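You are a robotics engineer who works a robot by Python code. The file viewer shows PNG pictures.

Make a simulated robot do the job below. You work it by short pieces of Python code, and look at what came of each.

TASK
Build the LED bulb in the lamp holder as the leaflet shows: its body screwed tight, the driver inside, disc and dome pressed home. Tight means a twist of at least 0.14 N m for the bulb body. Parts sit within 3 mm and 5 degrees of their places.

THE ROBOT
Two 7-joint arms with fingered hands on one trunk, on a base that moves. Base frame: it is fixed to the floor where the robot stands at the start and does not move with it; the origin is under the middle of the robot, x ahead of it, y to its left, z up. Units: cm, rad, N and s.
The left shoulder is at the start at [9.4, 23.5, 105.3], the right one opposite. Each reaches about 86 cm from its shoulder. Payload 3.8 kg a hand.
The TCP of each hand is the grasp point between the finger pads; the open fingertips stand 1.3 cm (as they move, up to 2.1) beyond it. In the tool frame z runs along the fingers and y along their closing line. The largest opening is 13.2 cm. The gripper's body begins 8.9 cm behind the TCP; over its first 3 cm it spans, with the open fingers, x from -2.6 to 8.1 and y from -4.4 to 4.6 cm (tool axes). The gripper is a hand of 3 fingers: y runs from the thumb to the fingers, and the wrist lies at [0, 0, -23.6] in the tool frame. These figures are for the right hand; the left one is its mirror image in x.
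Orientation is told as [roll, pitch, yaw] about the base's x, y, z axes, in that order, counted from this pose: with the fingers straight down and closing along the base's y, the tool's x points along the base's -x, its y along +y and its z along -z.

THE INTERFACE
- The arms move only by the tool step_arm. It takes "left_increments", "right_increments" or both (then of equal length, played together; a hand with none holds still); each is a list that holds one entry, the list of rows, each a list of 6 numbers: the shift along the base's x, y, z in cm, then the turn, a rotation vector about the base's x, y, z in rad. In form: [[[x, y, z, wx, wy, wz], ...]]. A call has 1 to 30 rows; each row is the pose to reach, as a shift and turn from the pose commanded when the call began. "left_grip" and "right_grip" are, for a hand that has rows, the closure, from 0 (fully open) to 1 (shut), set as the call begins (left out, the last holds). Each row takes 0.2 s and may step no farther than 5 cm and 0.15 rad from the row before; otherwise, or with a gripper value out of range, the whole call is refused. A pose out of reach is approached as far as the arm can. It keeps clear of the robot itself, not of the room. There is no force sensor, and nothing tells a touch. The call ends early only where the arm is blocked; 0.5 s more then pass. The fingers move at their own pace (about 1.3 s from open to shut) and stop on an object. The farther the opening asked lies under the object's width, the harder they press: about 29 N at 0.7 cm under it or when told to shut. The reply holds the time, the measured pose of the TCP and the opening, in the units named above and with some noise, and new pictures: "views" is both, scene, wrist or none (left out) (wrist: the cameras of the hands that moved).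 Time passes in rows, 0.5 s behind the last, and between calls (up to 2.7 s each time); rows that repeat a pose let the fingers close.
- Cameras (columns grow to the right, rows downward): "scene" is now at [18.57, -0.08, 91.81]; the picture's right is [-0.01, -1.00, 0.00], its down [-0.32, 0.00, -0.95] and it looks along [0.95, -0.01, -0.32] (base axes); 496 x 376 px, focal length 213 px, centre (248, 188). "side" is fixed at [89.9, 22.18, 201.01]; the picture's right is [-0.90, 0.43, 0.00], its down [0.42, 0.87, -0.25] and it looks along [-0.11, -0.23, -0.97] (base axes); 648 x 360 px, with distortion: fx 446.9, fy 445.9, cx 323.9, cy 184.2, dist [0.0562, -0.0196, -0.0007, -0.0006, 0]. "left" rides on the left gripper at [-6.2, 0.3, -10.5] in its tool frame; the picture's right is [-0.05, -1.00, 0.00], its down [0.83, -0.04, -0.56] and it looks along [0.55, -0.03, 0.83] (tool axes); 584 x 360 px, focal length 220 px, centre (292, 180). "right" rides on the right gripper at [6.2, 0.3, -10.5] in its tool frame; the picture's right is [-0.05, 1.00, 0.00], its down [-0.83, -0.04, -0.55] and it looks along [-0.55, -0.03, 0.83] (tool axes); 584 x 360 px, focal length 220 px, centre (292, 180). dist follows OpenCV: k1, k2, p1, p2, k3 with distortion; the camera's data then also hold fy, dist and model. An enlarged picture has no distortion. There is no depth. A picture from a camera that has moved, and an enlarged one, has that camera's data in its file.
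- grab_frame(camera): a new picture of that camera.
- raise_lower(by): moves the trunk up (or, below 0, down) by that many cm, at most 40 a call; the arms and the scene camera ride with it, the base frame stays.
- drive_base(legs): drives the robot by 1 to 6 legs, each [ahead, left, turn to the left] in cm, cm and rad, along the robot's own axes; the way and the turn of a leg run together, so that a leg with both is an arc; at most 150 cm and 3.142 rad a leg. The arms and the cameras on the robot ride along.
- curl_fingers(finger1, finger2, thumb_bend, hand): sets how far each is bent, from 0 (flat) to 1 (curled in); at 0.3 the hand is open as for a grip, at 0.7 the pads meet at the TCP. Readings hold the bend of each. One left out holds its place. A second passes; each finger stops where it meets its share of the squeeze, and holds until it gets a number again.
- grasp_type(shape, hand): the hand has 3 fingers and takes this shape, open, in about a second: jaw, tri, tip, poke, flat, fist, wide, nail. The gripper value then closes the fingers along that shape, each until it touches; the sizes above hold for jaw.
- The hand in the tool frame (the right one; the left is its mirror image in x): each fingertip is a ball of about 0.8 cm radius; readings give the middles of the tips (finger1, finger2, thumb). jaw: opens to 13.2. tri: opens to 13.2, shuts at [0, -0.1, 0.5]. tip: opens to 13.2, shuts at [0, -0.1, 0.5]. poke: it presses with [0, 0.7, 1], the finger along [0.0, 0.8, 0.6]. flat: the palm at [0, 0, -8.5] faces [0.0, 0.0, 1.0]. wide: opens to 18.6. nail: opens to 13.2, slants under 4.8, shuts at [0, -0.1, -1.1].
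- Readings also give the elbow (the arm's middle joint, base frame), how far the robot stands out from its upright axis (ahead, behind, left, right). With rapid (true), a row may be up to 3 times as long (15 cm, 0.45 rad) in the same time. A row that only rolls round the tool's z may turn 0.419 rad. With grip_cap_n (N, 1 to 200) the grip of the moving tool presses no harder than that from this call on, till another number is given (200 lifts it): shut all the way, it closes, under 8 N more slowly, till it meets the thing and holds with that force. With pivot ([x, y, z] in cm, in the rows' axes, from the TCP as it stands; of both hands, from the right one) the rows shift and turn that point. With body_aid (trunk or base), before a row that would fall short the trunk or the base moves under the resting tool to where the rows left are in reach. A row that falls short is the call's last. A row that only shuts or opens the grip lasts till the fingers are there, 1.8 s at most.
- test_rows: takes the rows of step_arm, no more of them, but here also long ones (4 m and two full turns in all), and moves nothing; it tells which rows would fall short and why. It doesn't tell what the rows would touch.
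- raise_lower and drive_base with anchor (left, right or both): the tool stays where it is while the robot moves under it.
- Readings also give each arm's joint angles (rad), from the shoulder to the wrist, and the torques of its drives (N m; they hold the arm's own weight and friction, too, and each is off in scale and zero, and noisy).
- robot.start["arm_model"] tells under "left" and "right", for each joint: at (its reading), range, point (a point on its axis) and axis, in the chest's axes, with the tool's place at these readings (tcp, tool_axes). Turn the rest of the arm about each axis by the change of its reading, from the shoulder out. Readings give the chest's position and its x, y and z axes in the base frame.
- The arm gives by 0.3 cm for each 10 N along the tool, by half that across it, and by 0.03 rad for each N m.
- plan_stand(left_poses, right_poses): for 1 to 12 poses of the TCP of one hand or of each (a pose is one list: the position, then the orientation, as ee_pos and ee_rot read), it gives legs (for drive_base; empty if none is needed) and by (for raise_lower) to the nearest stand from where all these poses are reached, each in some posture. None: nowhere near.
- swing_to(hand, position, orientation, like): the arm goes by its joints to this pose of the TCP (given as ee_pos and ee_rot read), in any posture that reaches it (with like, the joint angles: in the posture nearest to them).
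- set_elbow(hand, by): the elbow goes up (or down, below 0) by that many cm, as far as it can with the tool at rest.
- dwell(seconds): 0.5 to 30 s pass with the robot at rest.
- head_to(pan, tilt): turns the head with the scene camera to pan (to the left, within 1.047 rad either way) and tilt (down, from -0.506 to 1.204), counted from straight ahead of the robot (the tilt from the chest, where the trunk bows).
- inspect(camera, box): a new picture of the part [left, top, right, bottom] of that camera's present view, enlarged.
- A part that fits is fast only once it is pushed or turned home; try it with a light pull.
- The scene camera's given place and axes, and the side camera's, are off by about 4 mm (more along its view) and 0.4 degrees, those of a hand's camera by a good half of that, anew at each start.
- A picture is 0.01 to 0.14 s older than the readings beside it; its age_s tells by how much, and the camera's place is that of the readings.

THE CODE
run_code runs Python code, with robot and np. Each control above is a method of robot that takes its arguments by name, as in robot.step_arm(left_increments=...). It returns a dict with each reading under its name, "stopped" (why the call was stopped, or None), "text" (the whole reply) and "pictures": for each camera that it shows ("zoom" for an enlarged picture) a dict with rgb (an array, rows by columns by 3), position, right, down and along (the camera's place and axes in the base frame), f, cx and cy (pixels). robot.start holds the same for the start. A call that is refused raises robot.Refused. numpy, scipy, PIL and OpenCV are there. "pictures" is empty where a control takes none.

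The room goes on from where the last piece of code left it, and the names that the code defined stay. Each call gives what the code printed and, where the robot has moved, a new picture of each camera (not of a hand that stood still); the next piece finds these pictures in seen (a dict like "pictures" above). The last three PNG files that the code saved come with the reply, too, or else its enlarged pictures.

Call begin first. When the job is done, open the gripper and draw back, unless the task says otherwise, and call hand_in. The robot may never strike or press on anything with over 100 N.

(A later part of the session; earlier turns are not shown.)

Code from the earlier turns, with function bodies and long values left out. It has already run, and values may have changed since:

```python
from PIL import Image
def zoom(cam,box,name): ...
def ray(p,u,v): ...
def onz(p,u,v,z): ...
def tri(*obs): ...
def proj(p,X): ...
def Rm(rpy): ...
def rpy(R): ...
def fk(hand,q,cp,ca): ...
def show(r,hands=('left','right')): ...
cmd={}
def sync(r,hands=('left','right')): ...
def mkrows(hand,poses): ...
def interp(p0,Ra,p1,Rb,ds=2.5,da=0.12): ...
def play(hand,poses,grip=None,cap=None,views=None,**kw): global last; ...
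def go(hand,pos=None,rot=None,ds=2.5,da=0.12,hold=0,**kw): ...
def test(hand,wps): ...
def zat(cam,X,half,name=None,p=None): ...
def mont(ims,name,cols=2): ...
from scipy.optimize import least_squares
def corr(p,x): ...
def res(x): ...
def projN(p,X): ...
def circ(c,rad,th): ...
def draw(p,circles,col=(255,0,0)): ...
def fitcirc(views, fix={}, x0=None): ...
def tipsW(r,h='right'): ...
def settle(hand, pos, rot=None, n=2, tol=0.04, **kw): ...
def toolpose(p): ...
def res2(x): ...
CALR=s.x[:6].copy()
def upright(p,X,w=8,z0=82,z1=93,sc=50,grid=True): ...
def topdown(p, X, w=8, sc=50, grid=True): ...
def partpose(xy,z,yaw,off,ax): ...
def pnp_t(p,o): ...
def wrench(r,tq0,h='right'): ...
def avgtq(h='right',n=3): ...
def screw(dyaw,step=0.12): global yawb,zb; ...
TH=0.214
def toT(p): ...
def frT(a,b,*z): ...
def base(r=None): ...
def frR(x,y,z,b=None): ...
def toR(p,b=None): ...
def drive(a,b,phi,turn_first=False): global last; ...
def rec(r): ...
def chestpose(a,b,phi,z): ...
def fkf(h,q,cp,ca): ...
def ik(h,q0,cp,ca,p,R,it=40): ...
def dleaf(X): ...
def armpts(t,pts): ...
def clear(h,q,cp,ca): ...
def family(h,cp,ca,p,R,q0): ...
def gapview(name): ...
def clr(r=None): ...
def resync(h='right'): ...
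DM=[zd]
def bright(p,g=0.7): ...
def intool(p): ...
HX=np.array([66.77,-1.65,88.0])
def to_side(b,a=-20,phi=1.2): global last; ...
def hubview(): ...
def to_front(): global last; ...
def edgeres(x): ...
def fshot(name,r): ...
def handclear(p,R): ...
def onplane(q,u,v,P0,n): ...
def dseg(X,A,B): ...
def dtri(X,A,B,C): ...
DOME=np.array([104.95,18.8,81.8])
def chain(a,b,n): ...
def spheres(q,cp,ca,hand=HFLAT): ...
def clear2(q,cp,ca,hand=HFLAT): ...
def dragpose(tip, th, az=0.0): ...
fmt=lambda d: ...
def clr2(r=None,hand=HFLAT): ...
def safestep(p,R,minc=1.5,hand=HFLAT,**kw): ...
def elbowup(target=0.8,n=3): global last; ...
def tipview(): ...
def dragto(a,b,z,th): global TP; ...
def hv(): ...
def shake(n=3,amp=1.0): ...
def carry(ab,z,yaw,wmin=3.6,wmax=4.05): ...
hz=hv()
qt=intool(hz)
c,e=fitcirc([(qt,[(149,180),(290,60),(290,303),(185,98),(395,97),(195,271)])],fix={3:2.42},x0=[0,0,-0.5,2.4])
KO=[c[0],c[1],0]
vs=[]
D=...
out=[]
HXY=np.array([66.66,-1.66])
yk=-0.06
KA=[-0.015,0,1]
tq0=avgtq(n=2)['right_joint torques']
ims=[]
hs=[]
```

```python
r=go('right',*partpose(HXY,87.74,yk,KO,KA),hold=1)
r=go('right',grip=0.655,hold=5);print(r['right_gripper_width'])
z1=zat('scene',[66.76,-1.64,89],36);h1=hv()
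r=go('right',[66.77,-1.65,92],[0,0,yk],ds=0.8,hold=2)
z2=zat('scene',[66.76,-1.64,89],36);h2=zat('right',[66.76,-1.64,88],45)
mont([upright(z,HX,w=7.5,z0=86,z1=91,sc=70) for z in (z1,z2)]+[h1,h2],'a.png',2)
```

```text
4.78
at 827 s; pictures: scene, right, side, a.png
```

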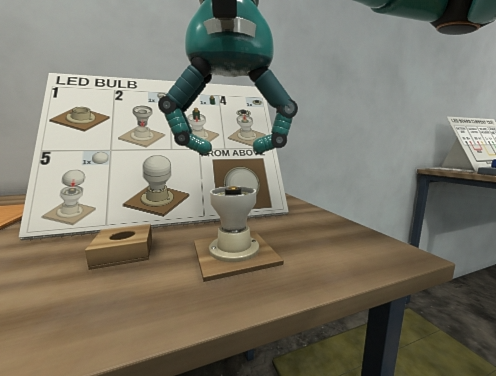

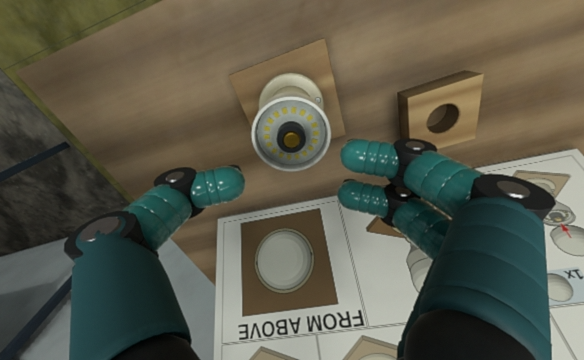

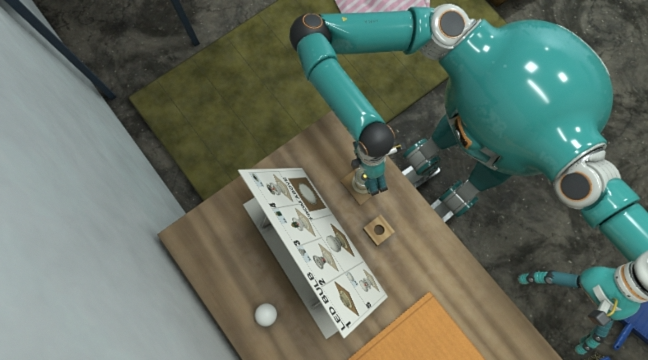

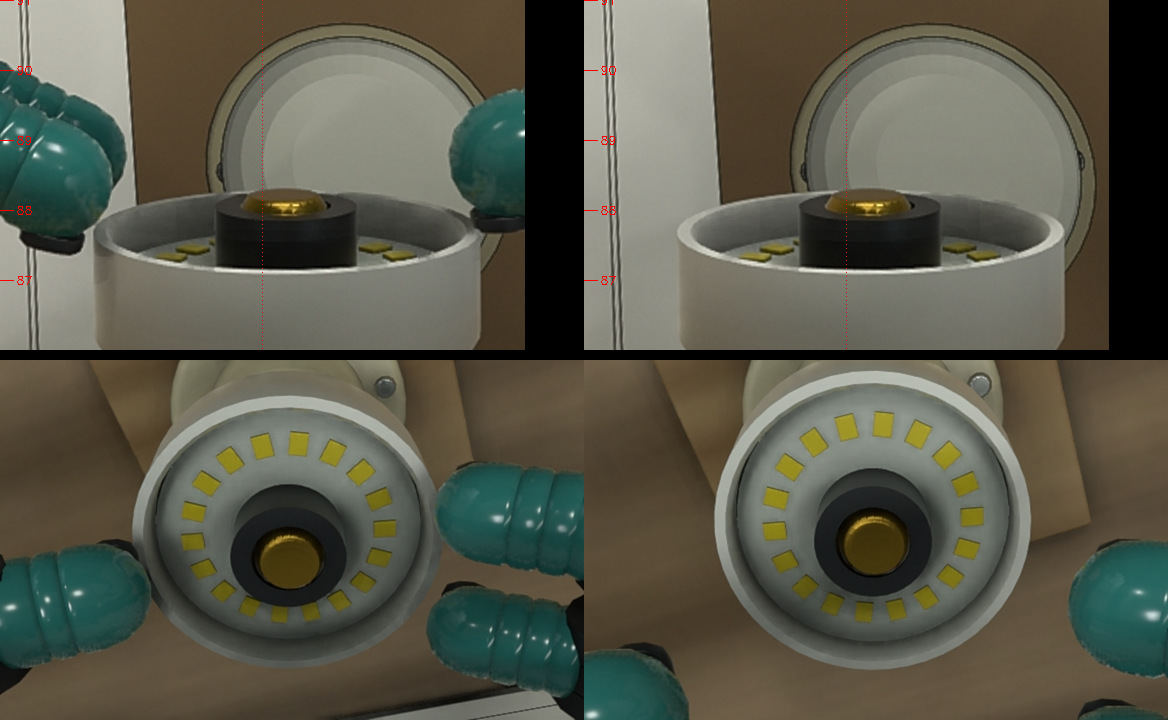

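```python
zs_before=z2
r=last=robot.grasp_type(shape='jaw',hand='right');r=go('right',grip=1.0,cap=200,hold=8);print(r['right_fingertips'])
HXY=np.array([66.72,-1.66]);PO=[0,0.33,0]
r=go('right',*partpose(HXY,90.0,yk,PO,[0,0,1]),ds=0.6,hold=2);tq0=avgtq()['right_joint torques']
ims=[upright(zat('scene',[66.76,-1.64,89],36),HX,w=5.5,z0=86.8,z1=90.5,sc=70)];zb=90.0
for k in range(12):
    zb-=0.2
    r=go('right',*partpose(HXY,zb,yk,PO,[0,0,1]),hold=1);r=avgtq(n=2);F=wrench(r,tq0);print(round(zb,2),r['right_ee_pos'],F,r['right_fingertips'])
    ims.append(upright(zat('scene',[66.76,-1.64,89],36),HX,w=5.5,z0=86.8,z1=90.5,sc=70))
    if F[2]>14:break
mont(ims,'a.png',3)
```

```text
[[1.27, 0.0, 0.31], [-1.25, 0.0, 0.31], [0.01, -0.16, 0.02]]
89.8 [66.85, -1.87, 89.85] [ 0.05 -0.14 -0.24] [[1.27, 0.0, 0.31], [-1.25, 0.0, 0.31], [0.01, -0.16, 0.02]]
89.6 [66.65, -1.93, 89.53] [ 0.2   0.03 -0.07] [[1.27, 0.0, 0.31], [-1.25, 0.0, 0.31], [0.01, -0.16, 0.02]]
89.4 [66.68, -1.98, 89.51] [-0.09 -0.93  3.68] [[1.22, -0.17, 0.35], [-1.21, -0.05, 0.26], [-0.02, -0.14, 0.18]]
89.2 [66.67, -1.96, 89.5] [ 0.08 -1.53  7.52] [[1.21, -0.06, 0.29], [-1.17, -0.06, 0.31], [-0.01, -0.19, 0.08]]
89.0 [66.61, -1.95, 89.53] [-0.07 -1.22 11.63] [[1.2, 0.04, 0.39], [-1.19, -0.03, 0.28], [0.0, -0.32, 0.21]]
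88.8 [66.82, -1.88, 89.6] [-0.3  -1.24 16.37] [[1.22, -0.1, 0.31], [-1.19, -0.03, 0.28], [-0.04, -0.31, 0.26]]
at 848 s; pictures: scene, right, side, a.png
```

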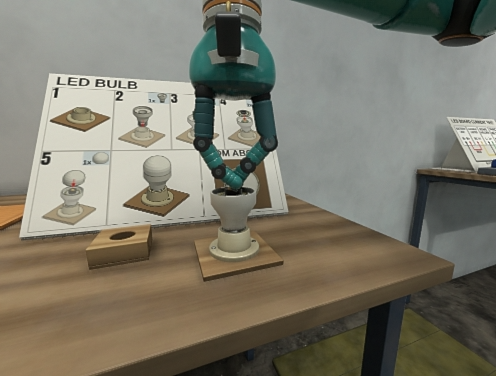

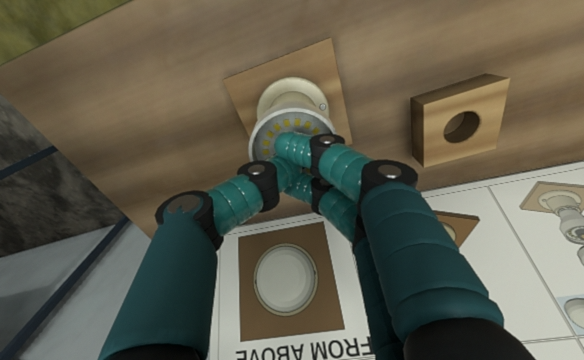

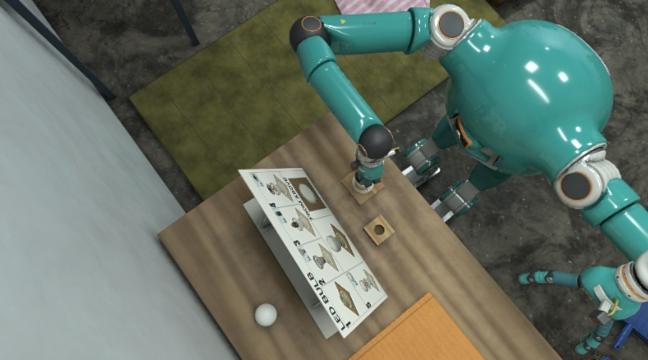

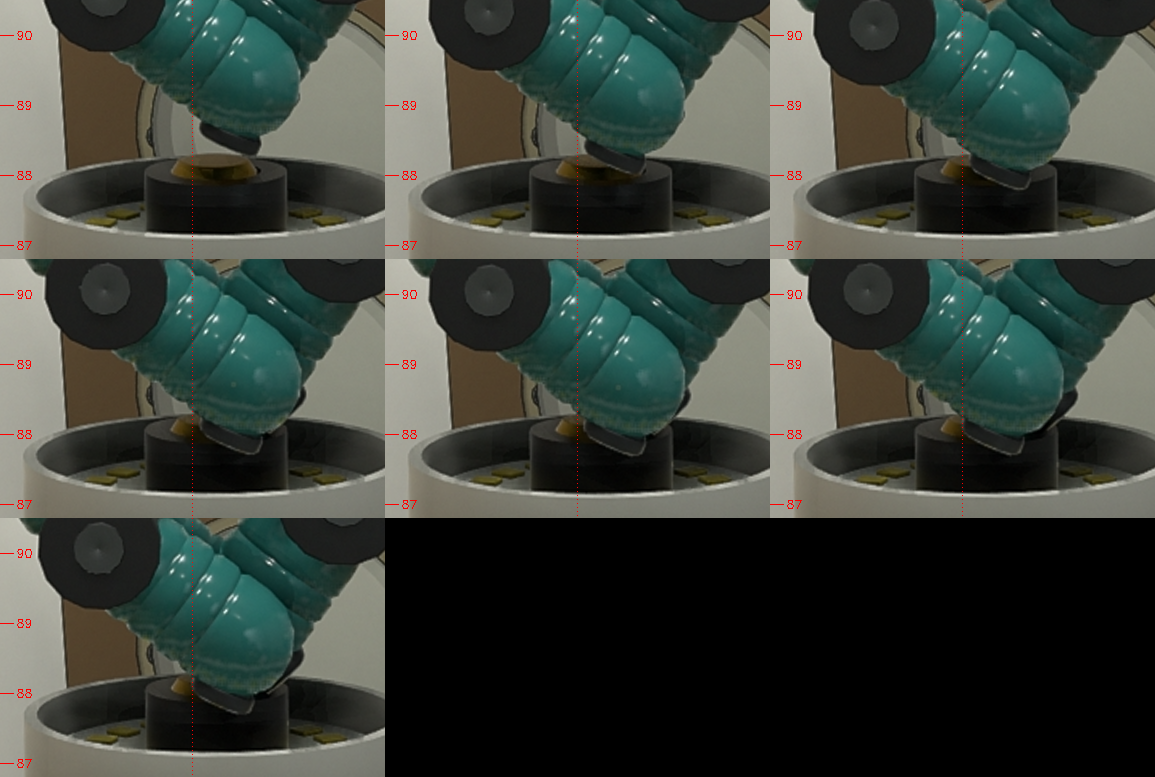

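```python
ims=[]
for k in range(4):
    zb-=0.2
    r=go('right',*partpose(HXY,zb,yk,PO,[0,0,1]),hold=1);r=avgtq(n=2);F=wrench(r,tq0);print(round(zb,2),r['right_ee_pos'],F,r['right_fingertips'])
    if F[2]>26:break
ims.append(upright(zat('scene',[66.76,-1.64,89],36),HX,w=6.5,z0=86.8,z1=90.5,sc=85))
r=go('right',*partpose(HXY,90.5,yk,PO,[0,0,1]),ds=0.4);r=go('right',[66.77,-1.65,92],[0,0,yk],grip=0.6,hold=5)
z2=zat('scene',[66.76,-1.64,89],36);h2=zat('right',[66.76,-1.64,88],45)
mont([upright(z,HX,w=6.5,z0=86.8,z1=90.5,sc=85) for z in (zs_before,z2)]+ims+[h2],'a.png',2)
```

```text
!! None [0.12 0.12 0.98] 0.008602319333560034
026, 1.073, -1.173, 2.1, 1.763, -1.635, 0.201]
right_joint torques: [6.61, 1.95, 0.02, -0.68, -0.14, 0.31, -0.03]
right_elbow: [68.06, -31.69, 110.48]
right joints allow a turn about the tool's z of: [2.793, -3.142]
trunk travel left (down, up): [-35.2, 13.0]
robot x, y, heading: [23.1, -1.2, 0.212]
stands out: [46.3, 28.0, 60.9, 45.7]
chest position: [27.87, 0.03, 105.11]
chest axes: [[0.8554, 0.1873, -0.4829], [-0.214, 0.9768, -0.0002], [0.4717, 0.1035, 0.8757]]
head pan, tilt: [-0.351, 0.201]
88.6 [66.82, -1.86, 89.58] [ 0.04 -0.91 18.51] [[1.17, -0.02, 0.28], [-1.24, -0.1, 0.34], [0.07, -0.44, 0.23]]
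!! None [0.12 0.12 1.18] 0.008602319333560034
6, 1.073, -1.173, 2.1, 1.761, -1.635, 0.202]
right_joint torques: [5.0, 1.58, -1.04, -0.29, -0.23, 0.46, -0.02]
right_elbow: [68.06, -31.69, 110.48]
right joints allow a turn about the tool's z of: [2.793, -3.142]
trunk travel left (down, up): [-35.2, 13.0]
robot x, y, heading: [23.1, -1.2, 0.212]
stands out: [46.3, 28.0, 60.9, 45.7]
chest position: [27.74, -0.02, 105.04]
chest axes: [[0.8556, 0.1873, -0.4826], [-0.2139, 0.9768, -0.0002], [0.4714, 0.1034, 0.8759]]
head pan, tilt: [-0.351, 0.201]
88.4 [66.82, -1.84, 89.57] [-0.34 -1.07 22.83] [[1.17, -0.02, 0.28], [-1.24, -0.1, 0.34], [0.05, -0.36, 0.16]]
!! None [0.12 0.16 1.36] 0.011661890927260464
1.073, -1.173, 2.098, 1.759, -1.635, 0.202]
right_joint torques: [3.75, 1.11, -2.06, -0.15, -0.23, 0.49, -0.04]
right_elbow: [68.04, -31.83, 110.22]
right joints allow a turn about the tool's z of: [2.793, -3.142]
trunk travel left (down, up): [-35.2, 13.0]
robot x, y, heading: [23.1, -1.2, 0.212]
stands out: [46.3, 28.0, 60.9, 45.7]
chest position: [27.71, -0.02, 105.04]
chest axes: [[0.8557, 0.1873, -0.4824], [-0.2139, 0.9768, -0.0002], [0.4712, 0.1034, 0.8759]]
head pan, tilt: [-0.351, 0.201]
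88.2 [66.82, -1.83, 89.56] [-0.32 -1.86 26.74] [[1.17, -0.02, 0.28], [-1.24, -0.1, 0.34], [0.05, -0.36, 0.16]]
at 857 s; pictures: scene, right, side, a.png
```

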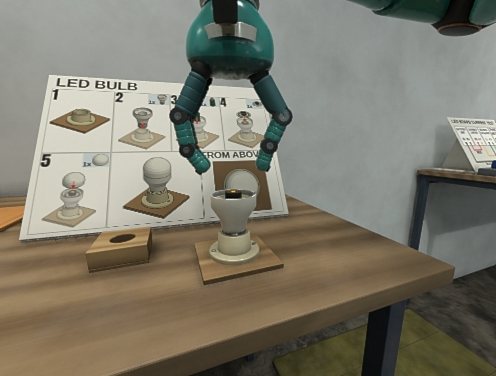

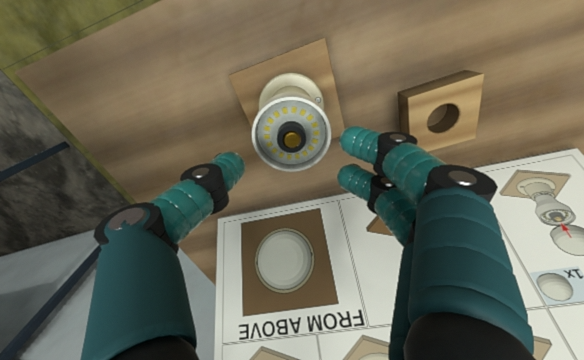

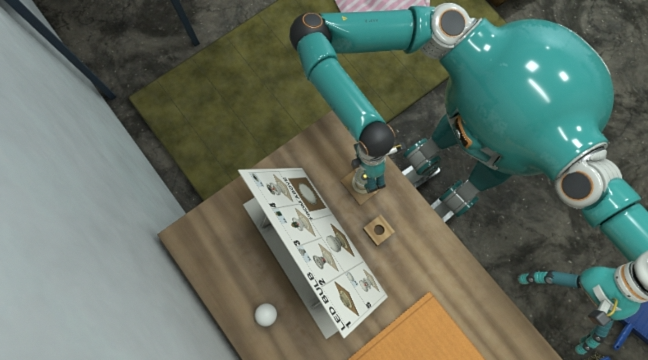

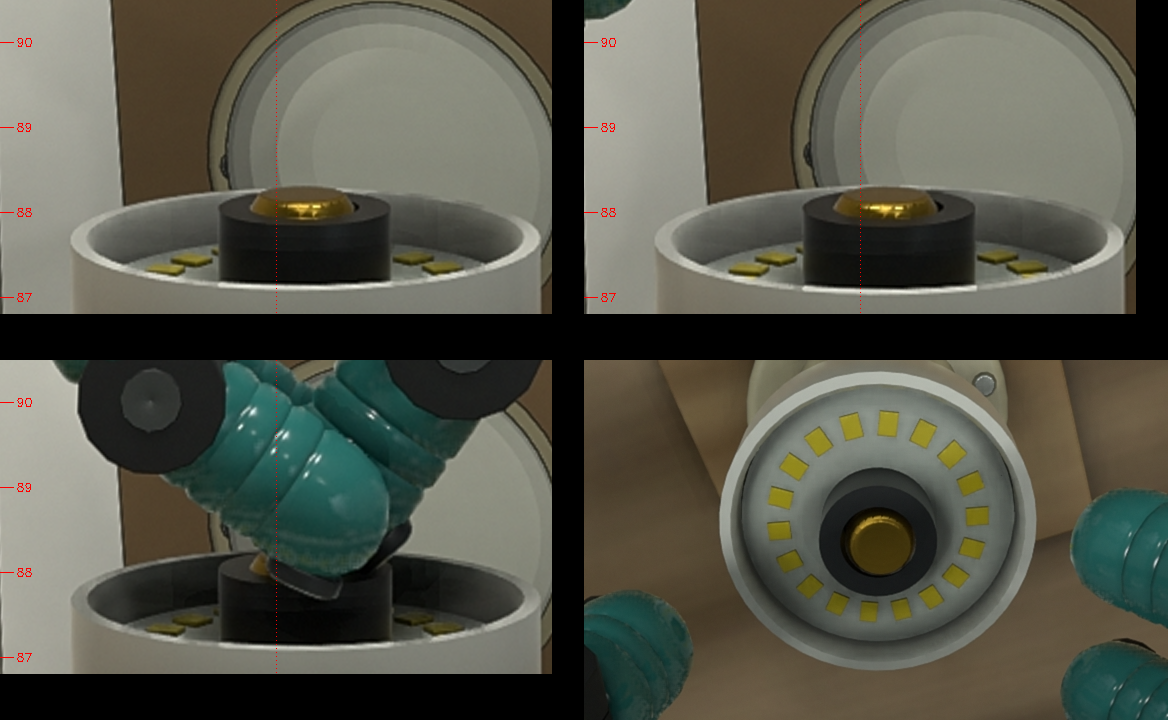

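```python
def play(hand,poses,grip=None,cap=None,views=None,**kw):
    global last
    for k in range(0,len(poses),30):
        ch=poses[k:k+30]
        a={hand+'_increments':[mkrows(hand,ch)]}
        if grip is not None and k==0:a[hand+'_grip']=grip
        if cap is not None and k==0:a['grip_cap_n']=cap
        if views and k+30>=len(poses):a['views']=views
        r=robot.step_arm(**a,**kw);last=r
        cmd[hand]=[np.array(ch[-1][0],float),ch[-1][1]]
        short=[l for l in r['text'].split('\n') if 'out of reach' in l]
        if r['stopped'] or short:
            print('!!',r['stopped'],short);sync(r,[hand]);break
    return r
HXY=np.array([66.71,-1.67]);PO=[0,0.17,0]
r=go('right',*partpose(HXY,90.2,yk,PO,[0,0,1]),grip=0.893,ds=0.6,hold=5);print(r['right_gripper_width'],r['right_fingertips']);tq0=avgtq()['right_joint torques']
for zb in [89.6,89.4,89.25,89.1,89.0]:
    r=go('right',*partpose(HXY,zb,yk,PO,[0,0,1]),hold=1);r=avgtq(n=2);F=wrench(r,tq0);print(round(zb,2),r['right_ee_pos'],F)
    if F[2]>4:break
r=go('right',grip=1.0,cap=6,hold=8);r=avgtq(n=2);print(r['right_fingertips'],wrench(r,tq0))
ims=[upright(zat('scene',[66.76,-1.64,89],36),HX,w=6.5,z0=86.8,z1=90.5,sc=85)];hh=hv()
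for dz in [0.2,0.2,0.2]:
    r=go('right',cmd['right'][0]+[0,0,dz],hold=1);r=avgtq(n=2);print(r['right_ee_pos'],r['right_gripper_width'],wrench(r,tq0))
    ims.append(upright(zat('scene',[66.76,-1.64,89],36),HX,w=6.5,z0=86.8,z1=90.5,sc=85))
r=go('right',grip=0.86,hold=3);r=go('right',cmd['right'][0]+[0,0,1.5],ds=0.5)
mont(ims+[hh],'a.png',2)
```

```text
1.32 [[1.27, 1.48, 0.63], [-1.21, 1.5, 0.47], [0.02, -1.6, 0.38]]
89.6 [66.58, -1.91, 89.61] [ 0.    0.3  -0.15]
89.4 [66.76, -1.94, 89.36] [ 0.35  0.03 -0.36]
89.25 [66.79, -1.86, 89.13] [ 0.09  0.18 -0.31]
89.1 [66.61, -1.94, 89.06] [0.03 1.13 2.01]
89.0 [66.62, -1.93, 89.07] [0.37 0.52 3.05]
[[1.25, 1.33, 0.53], [-1.19, 1.27, 0.46], [-0.05, -1.41, 0.37]] [0.42 0.49 1.82]
[66.7, -1.9, 89.13] 0.82 [0.22 0.63 0.32]
[66.71, -1.86, 89.36] 0.61 [0.74 1.83 2.22]
[66.67, -1.81, 89.53] 0.56 [ 0.24  1.41 -0.88]
at 879 s; pictures: scene, right, side, a.png
```

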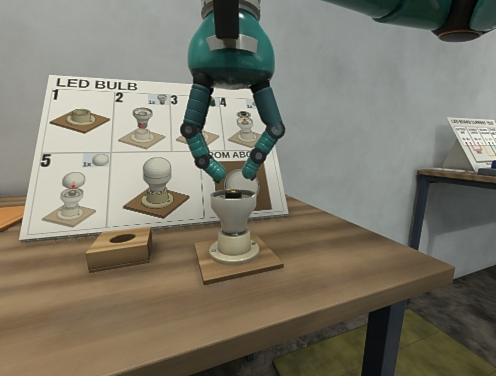

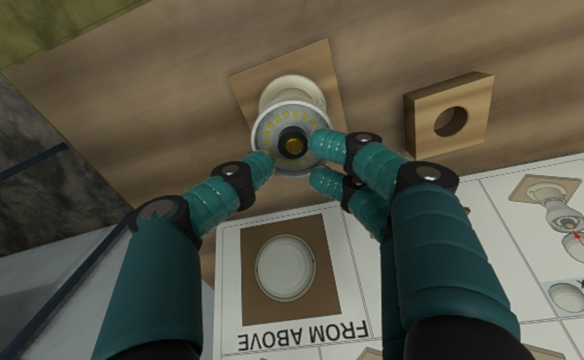

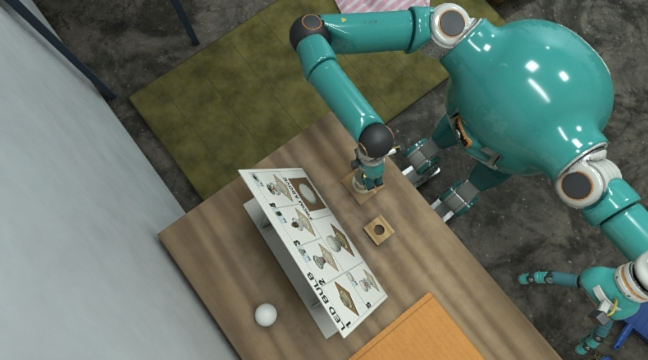

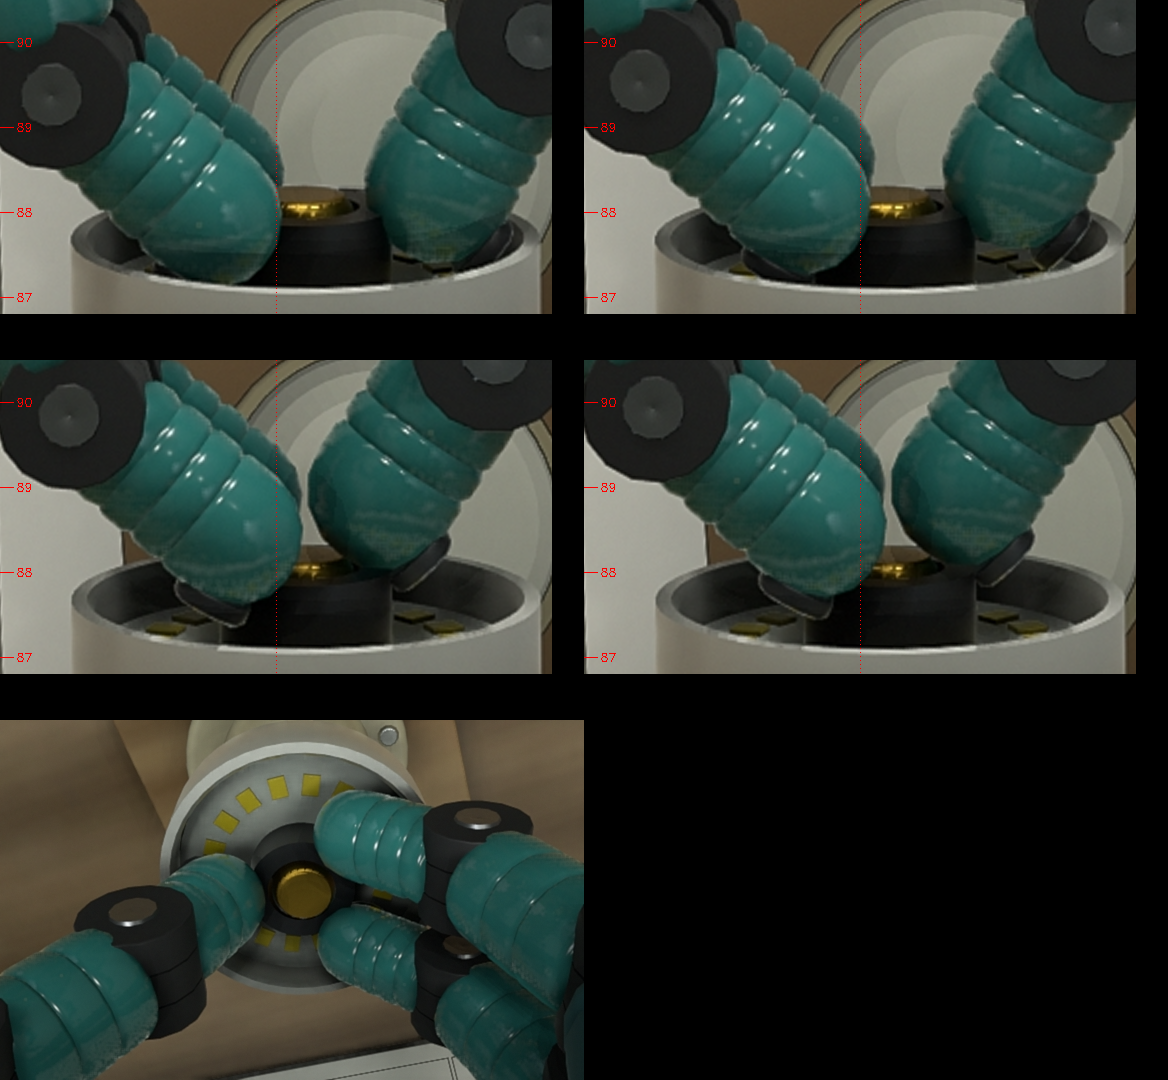

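```python
r=go('right',cmd['right'][0]+[0,0,3],grip=0.3,cap=200)
r=to_side(32,a=-19.5)
r=go('right',frT(30,50,115),[0,0,TH+1.3]);clr2(hand=[])
r=go('right',frT(52,34,114),[0,0,TH+1.57]);clr2(hand=[])
for ab,z in [((52,31),104),((52,27),96),((52.5,26),88)]:
    r=go('right',frT(*ab,z),[0,0,TH+1.57],hold=2);c=clr2(hand=[])
    if c['arm']<4:break
m1=zat('right',DOME,50)
r=go('right',frT(52.8,35,91),hold=3);c=clr2(hand=[]);m2=zat('right',DOME,50)
mont([m1,m2],'a.png')
```

```text
[66.73, -12.34, 114.69] [52.63, 42.05, 127.16] [21.97, -1.45, 118.32]
base T [-34.    32.01] phi 1.201 stopped None out [44.3, 28.0, 57.4, 51.4] cmd err [-0.44  0.66 -0.25]
base T [-19.28  31.76] phi 1.206 stopped None out [44.3, 28.0, 57.3, 51.5] cmd err [-0.26  0.56 -0.2 ]
resync [ 0.04 -0.01  0.03] [-0.14 -0.97  0.68]
tcpT [ 29.95  50.16 115.  ] elbT [ 34.36  22.06 129.16] arm 18.4 hand 18.2 rib 23.4 wall 25.8 table 34.7 dome 44.7 q [ 1.44  1.75 -0.85  1.93  1.98 -1.85 -1.04]
tcpT [ 51.88  34.03 114.14] elbT [ 31.37  13.18 131.36] arm 21.0 hand 18.2 rib 24.9 wall 8.5 table 34.5 dome 36.8 q [ 1.29  2.07 -1.11  1.35  1.92 -1.75 -2.26]
tcpT [ 51.99  31.05 103.89] elbT [ 30.18  11.2  132.11] arm 20.2 hand 10.7 rib 18.9 wall 8.4 table 31.3 dome 27.0 q [ 1.18  2.16 -1.38  1.51  2.02 -1.39 -2.32]
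tcpT [51.89 27.07 95.92] elbT [ 29.8   10.79 131.95] arm 14.6 hand 8.2 rib 16.2 wall 8.5 table 23.4 dome 20.1 q [ 1.1   2.17 -1.59  1.57  2.09 -1.1  -2.42]
tcpT [52.43 26.16 87.91] elbT [ 32.11  13.44 129.37] arm 9.8 hand 9.8 rib 14.2 wall 8.0 table 15.4 dome 13.1 q [ 1.03  2.04 -1.75  1.52  2.15 -0.88 -2.48]
tcpT [52.6  35.16 91.01] elbT [ 33.74  16.2  127.64] arm 11.3 hand 8.8 rib 12.0 wall 7.7 table 18.4 dome 13.8 q [ 1.11  1.93 -1.57  1.48  2.01 -1.07 -2.26]
at 902 s; pictures: scene, right, left, side, a.png
```

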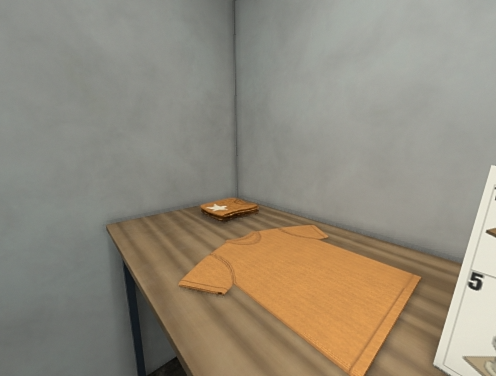

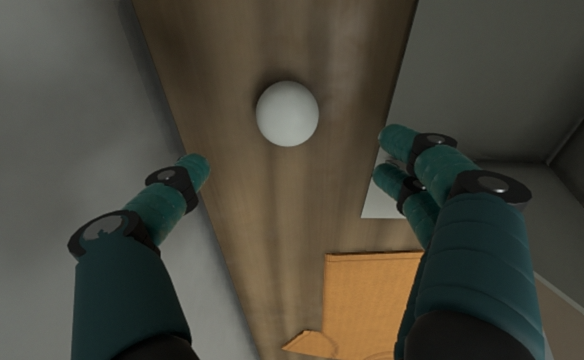

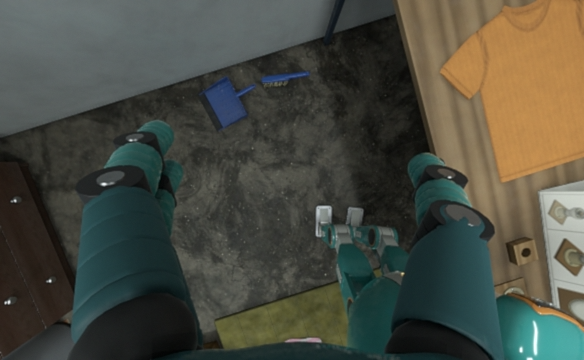

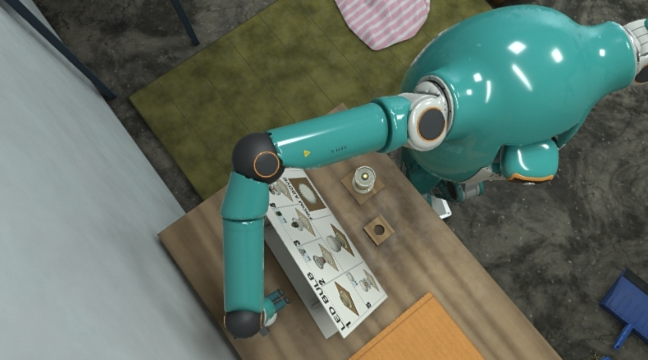

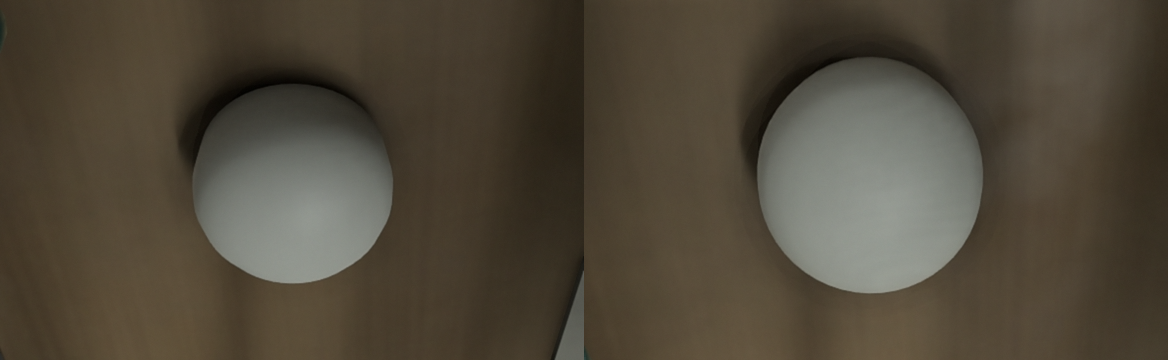

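```python
qa,qb,qc=corr(m1,CALR),corr(m2,CALR),corr(DM[1],CALR)
SP=[(qa,[(193,186),(393,186),(293,283),(218,252),(365,255)]),(qb,[(173,175),(399,175),(287,293),(205,258),(367,258)]),(qc,[(157,205),(381,205),(268,318)])]
def fitsph(V,x0,R=None):
    def f(x):
        o=[]
        for q,pts in V:
            for u,v in pts:
                p,d=ray(q,u,v);o.append(np.linalg.norm(np.cross(x[:3]-p,d))-(x[3] if R is None else R))
        return np.array(o)
    s_=least_squares(f,x0);return s_.x,np.round(s_.fun,2)
c,e=fitsph(SP,[105,18.8,82,2.7]);print(c,e,toT(c[:3]))
for v in SP: print(fitsph([v],[105,18.8,82,2.7],2.7)[0])
for q,uv in [(qa,(293,84)),(qb,(286,57)),(qc,(268,95))]: print('band bottom',fitcirc([(q,[uv])],fix={0:c[0],1:c[1],3:2.7},x0=[0,0,80.5,2.7])[0])
print('lip bottom',fitcirc([(qc,[(268,90)])],fix={0:c[0],1:c[1],3:2.45},x0=[0,0,80,2.7])[0])
```

```text
[104.97  19.09  81.38   2.82] [-0.1   0.09 -0.   -0.02  0.12  0.07 -0.07 -0.02  0.06 -0.06  0.02 -0.04 -0.05] [53.08 35.33 81.38]
[104.97  18.48  82.1    2.7 ]
[105.07  18.83  82.21   2.7 ]
[105.16  17.94  82.05   2.7 ]
band bottom [104.97  19.09  80.5    2.7 ]
band bottom [104.97  19.09  80.3    2.7 ]
band bottom [104.97  19.09  80.5    2.7 ]
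lip bottom [104.97  19.09  80.18   2.45]
at 902 s; pictures: none, as the robot has not moved
```

```python
MX=np.array([105.03,18.92]);YM=TH+1.57
r=go('right',*partpose(MX,86,YM,[0,0,0],[0,0,1]),grip=0.36,ds=1.2,hold=2);c=clr2(hand=[])
r=go('right',*partpose(MX,81.85,YM,[0,0,0],[0,0,1]),ds=0.8,hold=3);c=clr2(hand=[]);print(r['right_fingertips'])
m3=robot.inspect(camera='right',box=[162,90,422,250])['pictures']['zoom']
Image.fromarray(bright(m3)).resize((1168,720),Image.LANCZOS).save('a.png')
```

```text
tcpT [53.11 35.31 86.16] elbT [ 34.52  18.23 125.88] arm 8.8 hand 9.9 rib 11.1 wall 7.3 table 13.7 dome 9.1 q [ 1.04  1.85 -1.61  1.42  2.04 -0.96 -2.29]
tcpT [53.01 35.29 81.82] elbT [ 35.42  19.99 124.08] arm 6.7 hand 9.8 rib 9.7 wall 7.3 table 9.2 dome 4.6 q [ 1.05  1.76 -1.73  1.37  2.09 -0.85 -2.31]
[[1.23, 5.05, 0.58], [-1.2, 5.05, 0.62], [-0.03, -5.12, 0.41]]
at 905 s; pictures: scene, right, side, a.png
```

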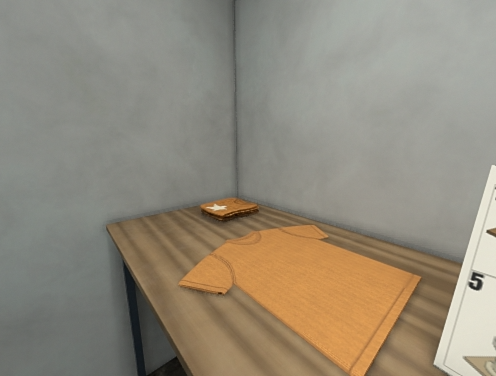

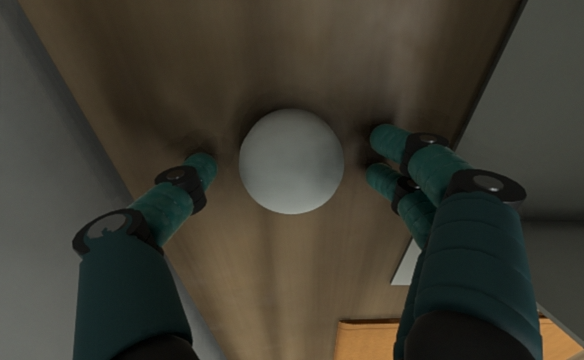

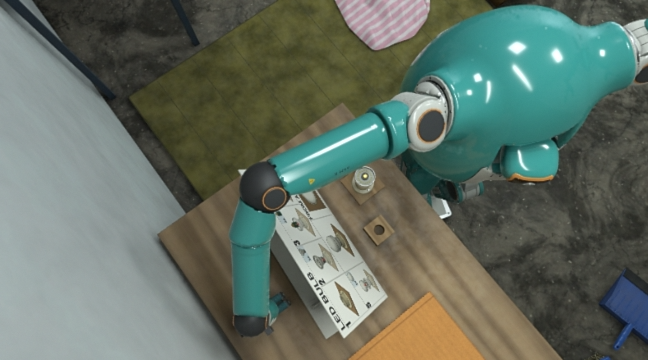

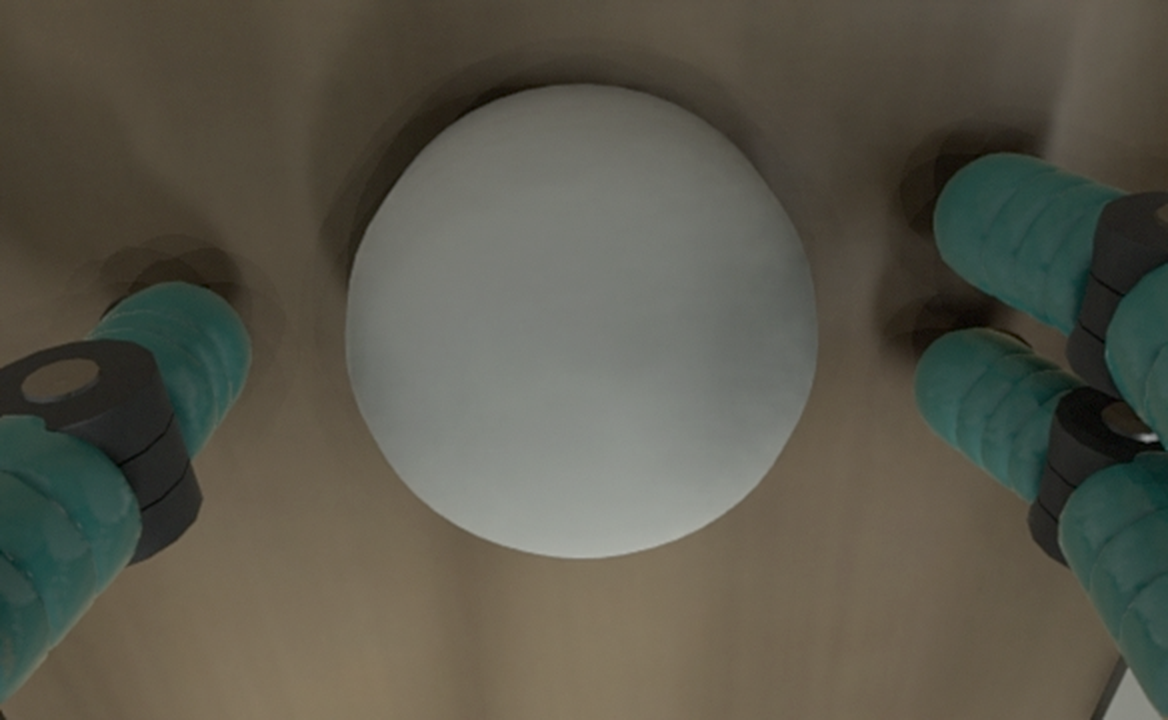

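```python
qt=intool(m3)
c,e=fitcirc([(qt,np.array([(582,84),(470,112),(690,112),(420,152),(742,155)])/2)],fix={2:1.35,3:2.7},x0=[0,0,1.35,2.7]);print('band bottom in tool',c,e)
c2,e=fitcirc([(qt,np.array([(582,84),(470,112),(690,112),(420,152),(742,155)])/2)],fix={3:2.7},x0=[0,0,1.35,2.7]);print(c2,e)
sh=np.clip([c[0],c[1],0],-0.4,0.4)
r=go('right',cmd['right'][0]+cmd['right'][1]@sh,grip=0.53,hold=4)
r=go('right',grip=1.0,cap=12,hold=8);print(r['right_gripper_width'],r['right_fingertips'])
r=go('right',cmd['right'][0]+[0,0,1],ds=0.3,hold=2)
def dv_(): return bright(robot.inspect(camera='right',box=[162,90,422,250])['pictures']['zoom'])
ims=[dv_()];p0,Rr0=cmd['right'][0].copy(),cmd['right'][1].copy()
r=shake(4,0.8);print(r['right_gripper_width'],r['right_fingertips']);ims.append(dv_());clr2(hand=[])
mont(ims,'a.png')
```

```text
band bottom in tool [ 0.02 -0.04  1.35  2.7 ] 0.005
[-0.   -0.04  1.46  2.7 ] 0.003
4.72 [[1.22, 3.22, 0.47], [-1.19, 3.14, 0.55], [0.0, -3.19, 0.35]]
4.69 [[1.22, 3.22, 0.47], [-1.19, 3.14, 0.55], [0.0, -3.19, 0.35]]
tcpT [52.9  35.21 82.85] elbT [ 35.09  19.2  124.51] arm 7.2 hand 9.8 rib 10.1 wall 7.4 table 10.4 dome 5.8 q [ 1.01  1.79 -1.65  1.39  2.06 -0.88 -2.3 ]
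at 917 s; pictures: scene, right, side, a.png
```

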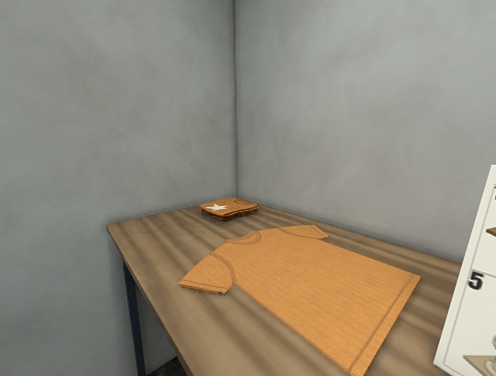

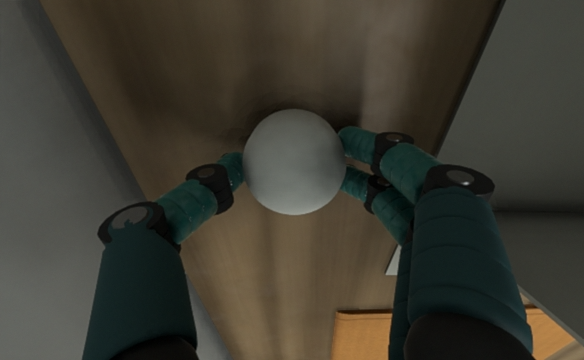

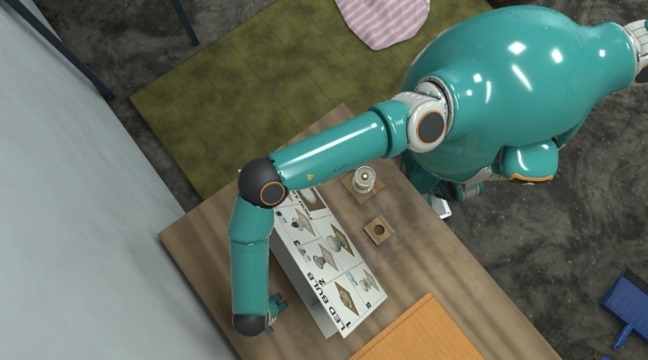

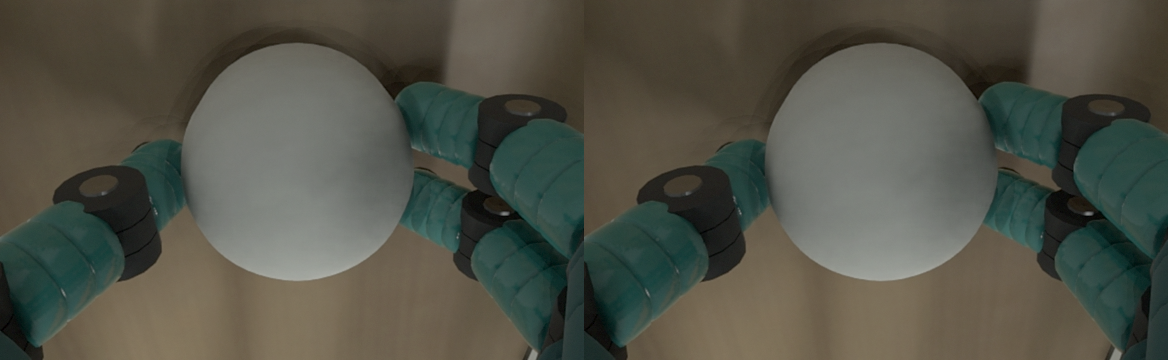

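```python
for w in [((52,34),92,1.57),((52,34),103,1.57),((51,35),112.5,1.57),((41,44),113,1.45),((30,53),113,1.3)]: r=carry(*w,wmin=4.4,wmax=4.95)
pr=frR(43,-23,104);r=carry(tuple(toT(pr)[:2]),104,1.2,wmin=4.4,wmax=4.95)
r=drive(-31,33,0);print(r['right_gripper_width']);sync(r)
r=go('right',cmd['right'][0]+[0,0,-3],ds=1)
r=robot.raise_lower(by=105.2-r['chest position'][2],anchor='right');last=r;sync(r);resync();show(r,['right'])
```

```text
tcpT [51.92 34.04 92.  ] elbT [ 32.77  15.29 128.78] arm 11.6 hand 7.9 rib 12.1 wall 8.4 table 19.5 dome 14.9 q [ 1.09  1.99 -1.54  1.53  2.01 -1.07 -2.25]
  w 4.69
tcpT [ 51.74  34.14 102.94] elbT [ 31.47  12.69 130.44] arm 19.3 hand 10.0 rib 17.0 wall 8.5 table 30.5 dome 25.9 q [ 1.29  2.09 -1.44  1.51  1.97 -1.4  -2.24]
  w 4.67
tcpT [ 50.77  34.83 112.58] elbT [ 31.09  12.93 130.9 ] arm 20.8 hand 16.5 rib 23.5 wall 9.5 table 34.7 dome 35.5 q [ 1.37  2.08 -1.2   1.43  1.92 -1.72 -2.2 ]
  w 4.67
tcpT [ 40.82  43.99 113.14] elbT [ 32.77  15.99 130.41] arm 19.9 hand 14.4 rib 20.3 wall 19.5 table 34.7 dome 38.1 q [ 1.4   1.97 -1.05  1.74  1.94 -1.75 -1.64]
  w 4.67
tcpT [ 29.76  53.05 112.82] elbT [ 34.79  24.99 128.75] arm 18.3 hand 16.8 rib 23.0 wall 25.5 table 35.0 dome 43.9 q [ 1.54  1.68 -1.01  1.89  1.93 -1.8  -1.03]
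  w 4.67
tcpT [ 17.41  63.73 104.08] elbT [ 33.15  38.26 124.9 ] arm 15.2 hand 23.5 rib 20.1 wall 27.2 table 31.5 dome 40.0 q [ 1.55  1.23 -1.15  1.9   1.75 -1.64 -0.54]
  w 4.63
base T [-30.68  33.4 ] phi -0.006 stopped None out [47.8, 28.0, 57.2, 53.2] cmd err [ 0.42 -0.22 -0.01]
4.56
resync [ 0.04  0.07 -0.11] [-0.03  1.84  0.45]
t 941.0 stopped None base [23.53, -0.58, 0.208] chest [28.1, 0.32, 104.76] out [47.5, 28.0, 60.9, 54.2]
right pos [69.97, -13.93, 101.2] rot [-0.001, 0.0, 0.208] w 4.56 
  q [2.026, 1.396, -0.876, 1.997, 1.986, -1.934, -0.379] tq [10.33, 3.12, 4.72, -2.04, -0.19, 0.29, -0.06] elb [62.73, -40.42, 113.25]
at 942 s; pictures: scene, right, left, side
```

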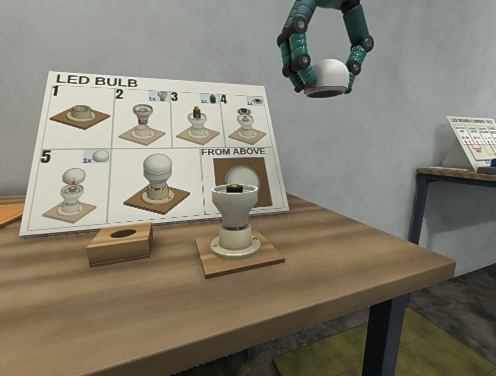

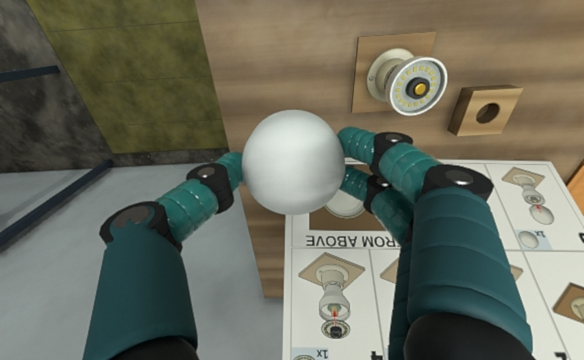

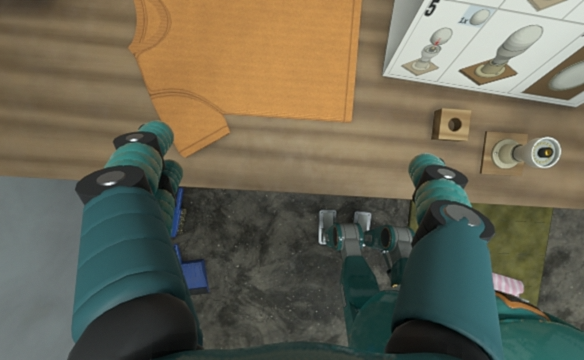

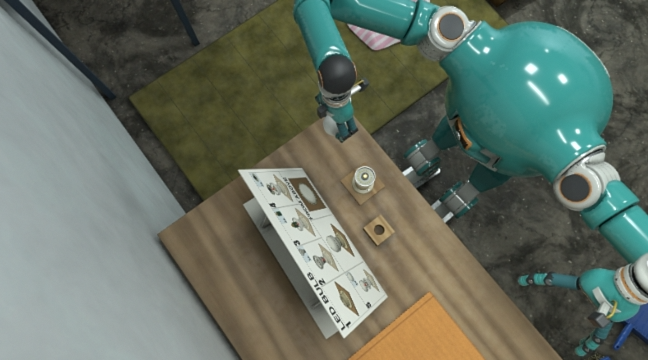

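```python
r=go('right',[66.75,-1.66,95],[0,0,0],ds=1.3,da=0.06);r=go('right',[66.75,-1.66,91],ds=1)
vs=[];hs=[]
for yaw in [-0.06-np.pi/2,-0.06+np.pi/2,-0.06]:
    r=go('right',rot=[0,0,0.0]) if yaw>1 else r
    r=go('right',rot=[0,0,yaw],da=0.1,hold=3)
    vs.append(zat('scene',[66.76,-1.64,89.8],38));hs.append(zat('right',[66.76,-1.64,88.5],80));print(r['right_ee_pos'],r['right_ee_rot'],r['right_gripper_width'])
mont([upright(z,HX,w=7.5,z0=86.3,z1=93.8,sc=52) for z in vs],'a.png',3);mont(hs,'b.png')
```

```text
[66.7, -1.76, 91.06] [0.0, -0.003, -1.627] 4.56
[66.7, -1.71, 91.12] [-0.001, -0.001, 1.514] 4.56
[66.72, -1.64, 91.07] [0.001, -0.001, -0.06] 4.56
at 961 s; pictures: scene, right, side, a.png, b.png
```

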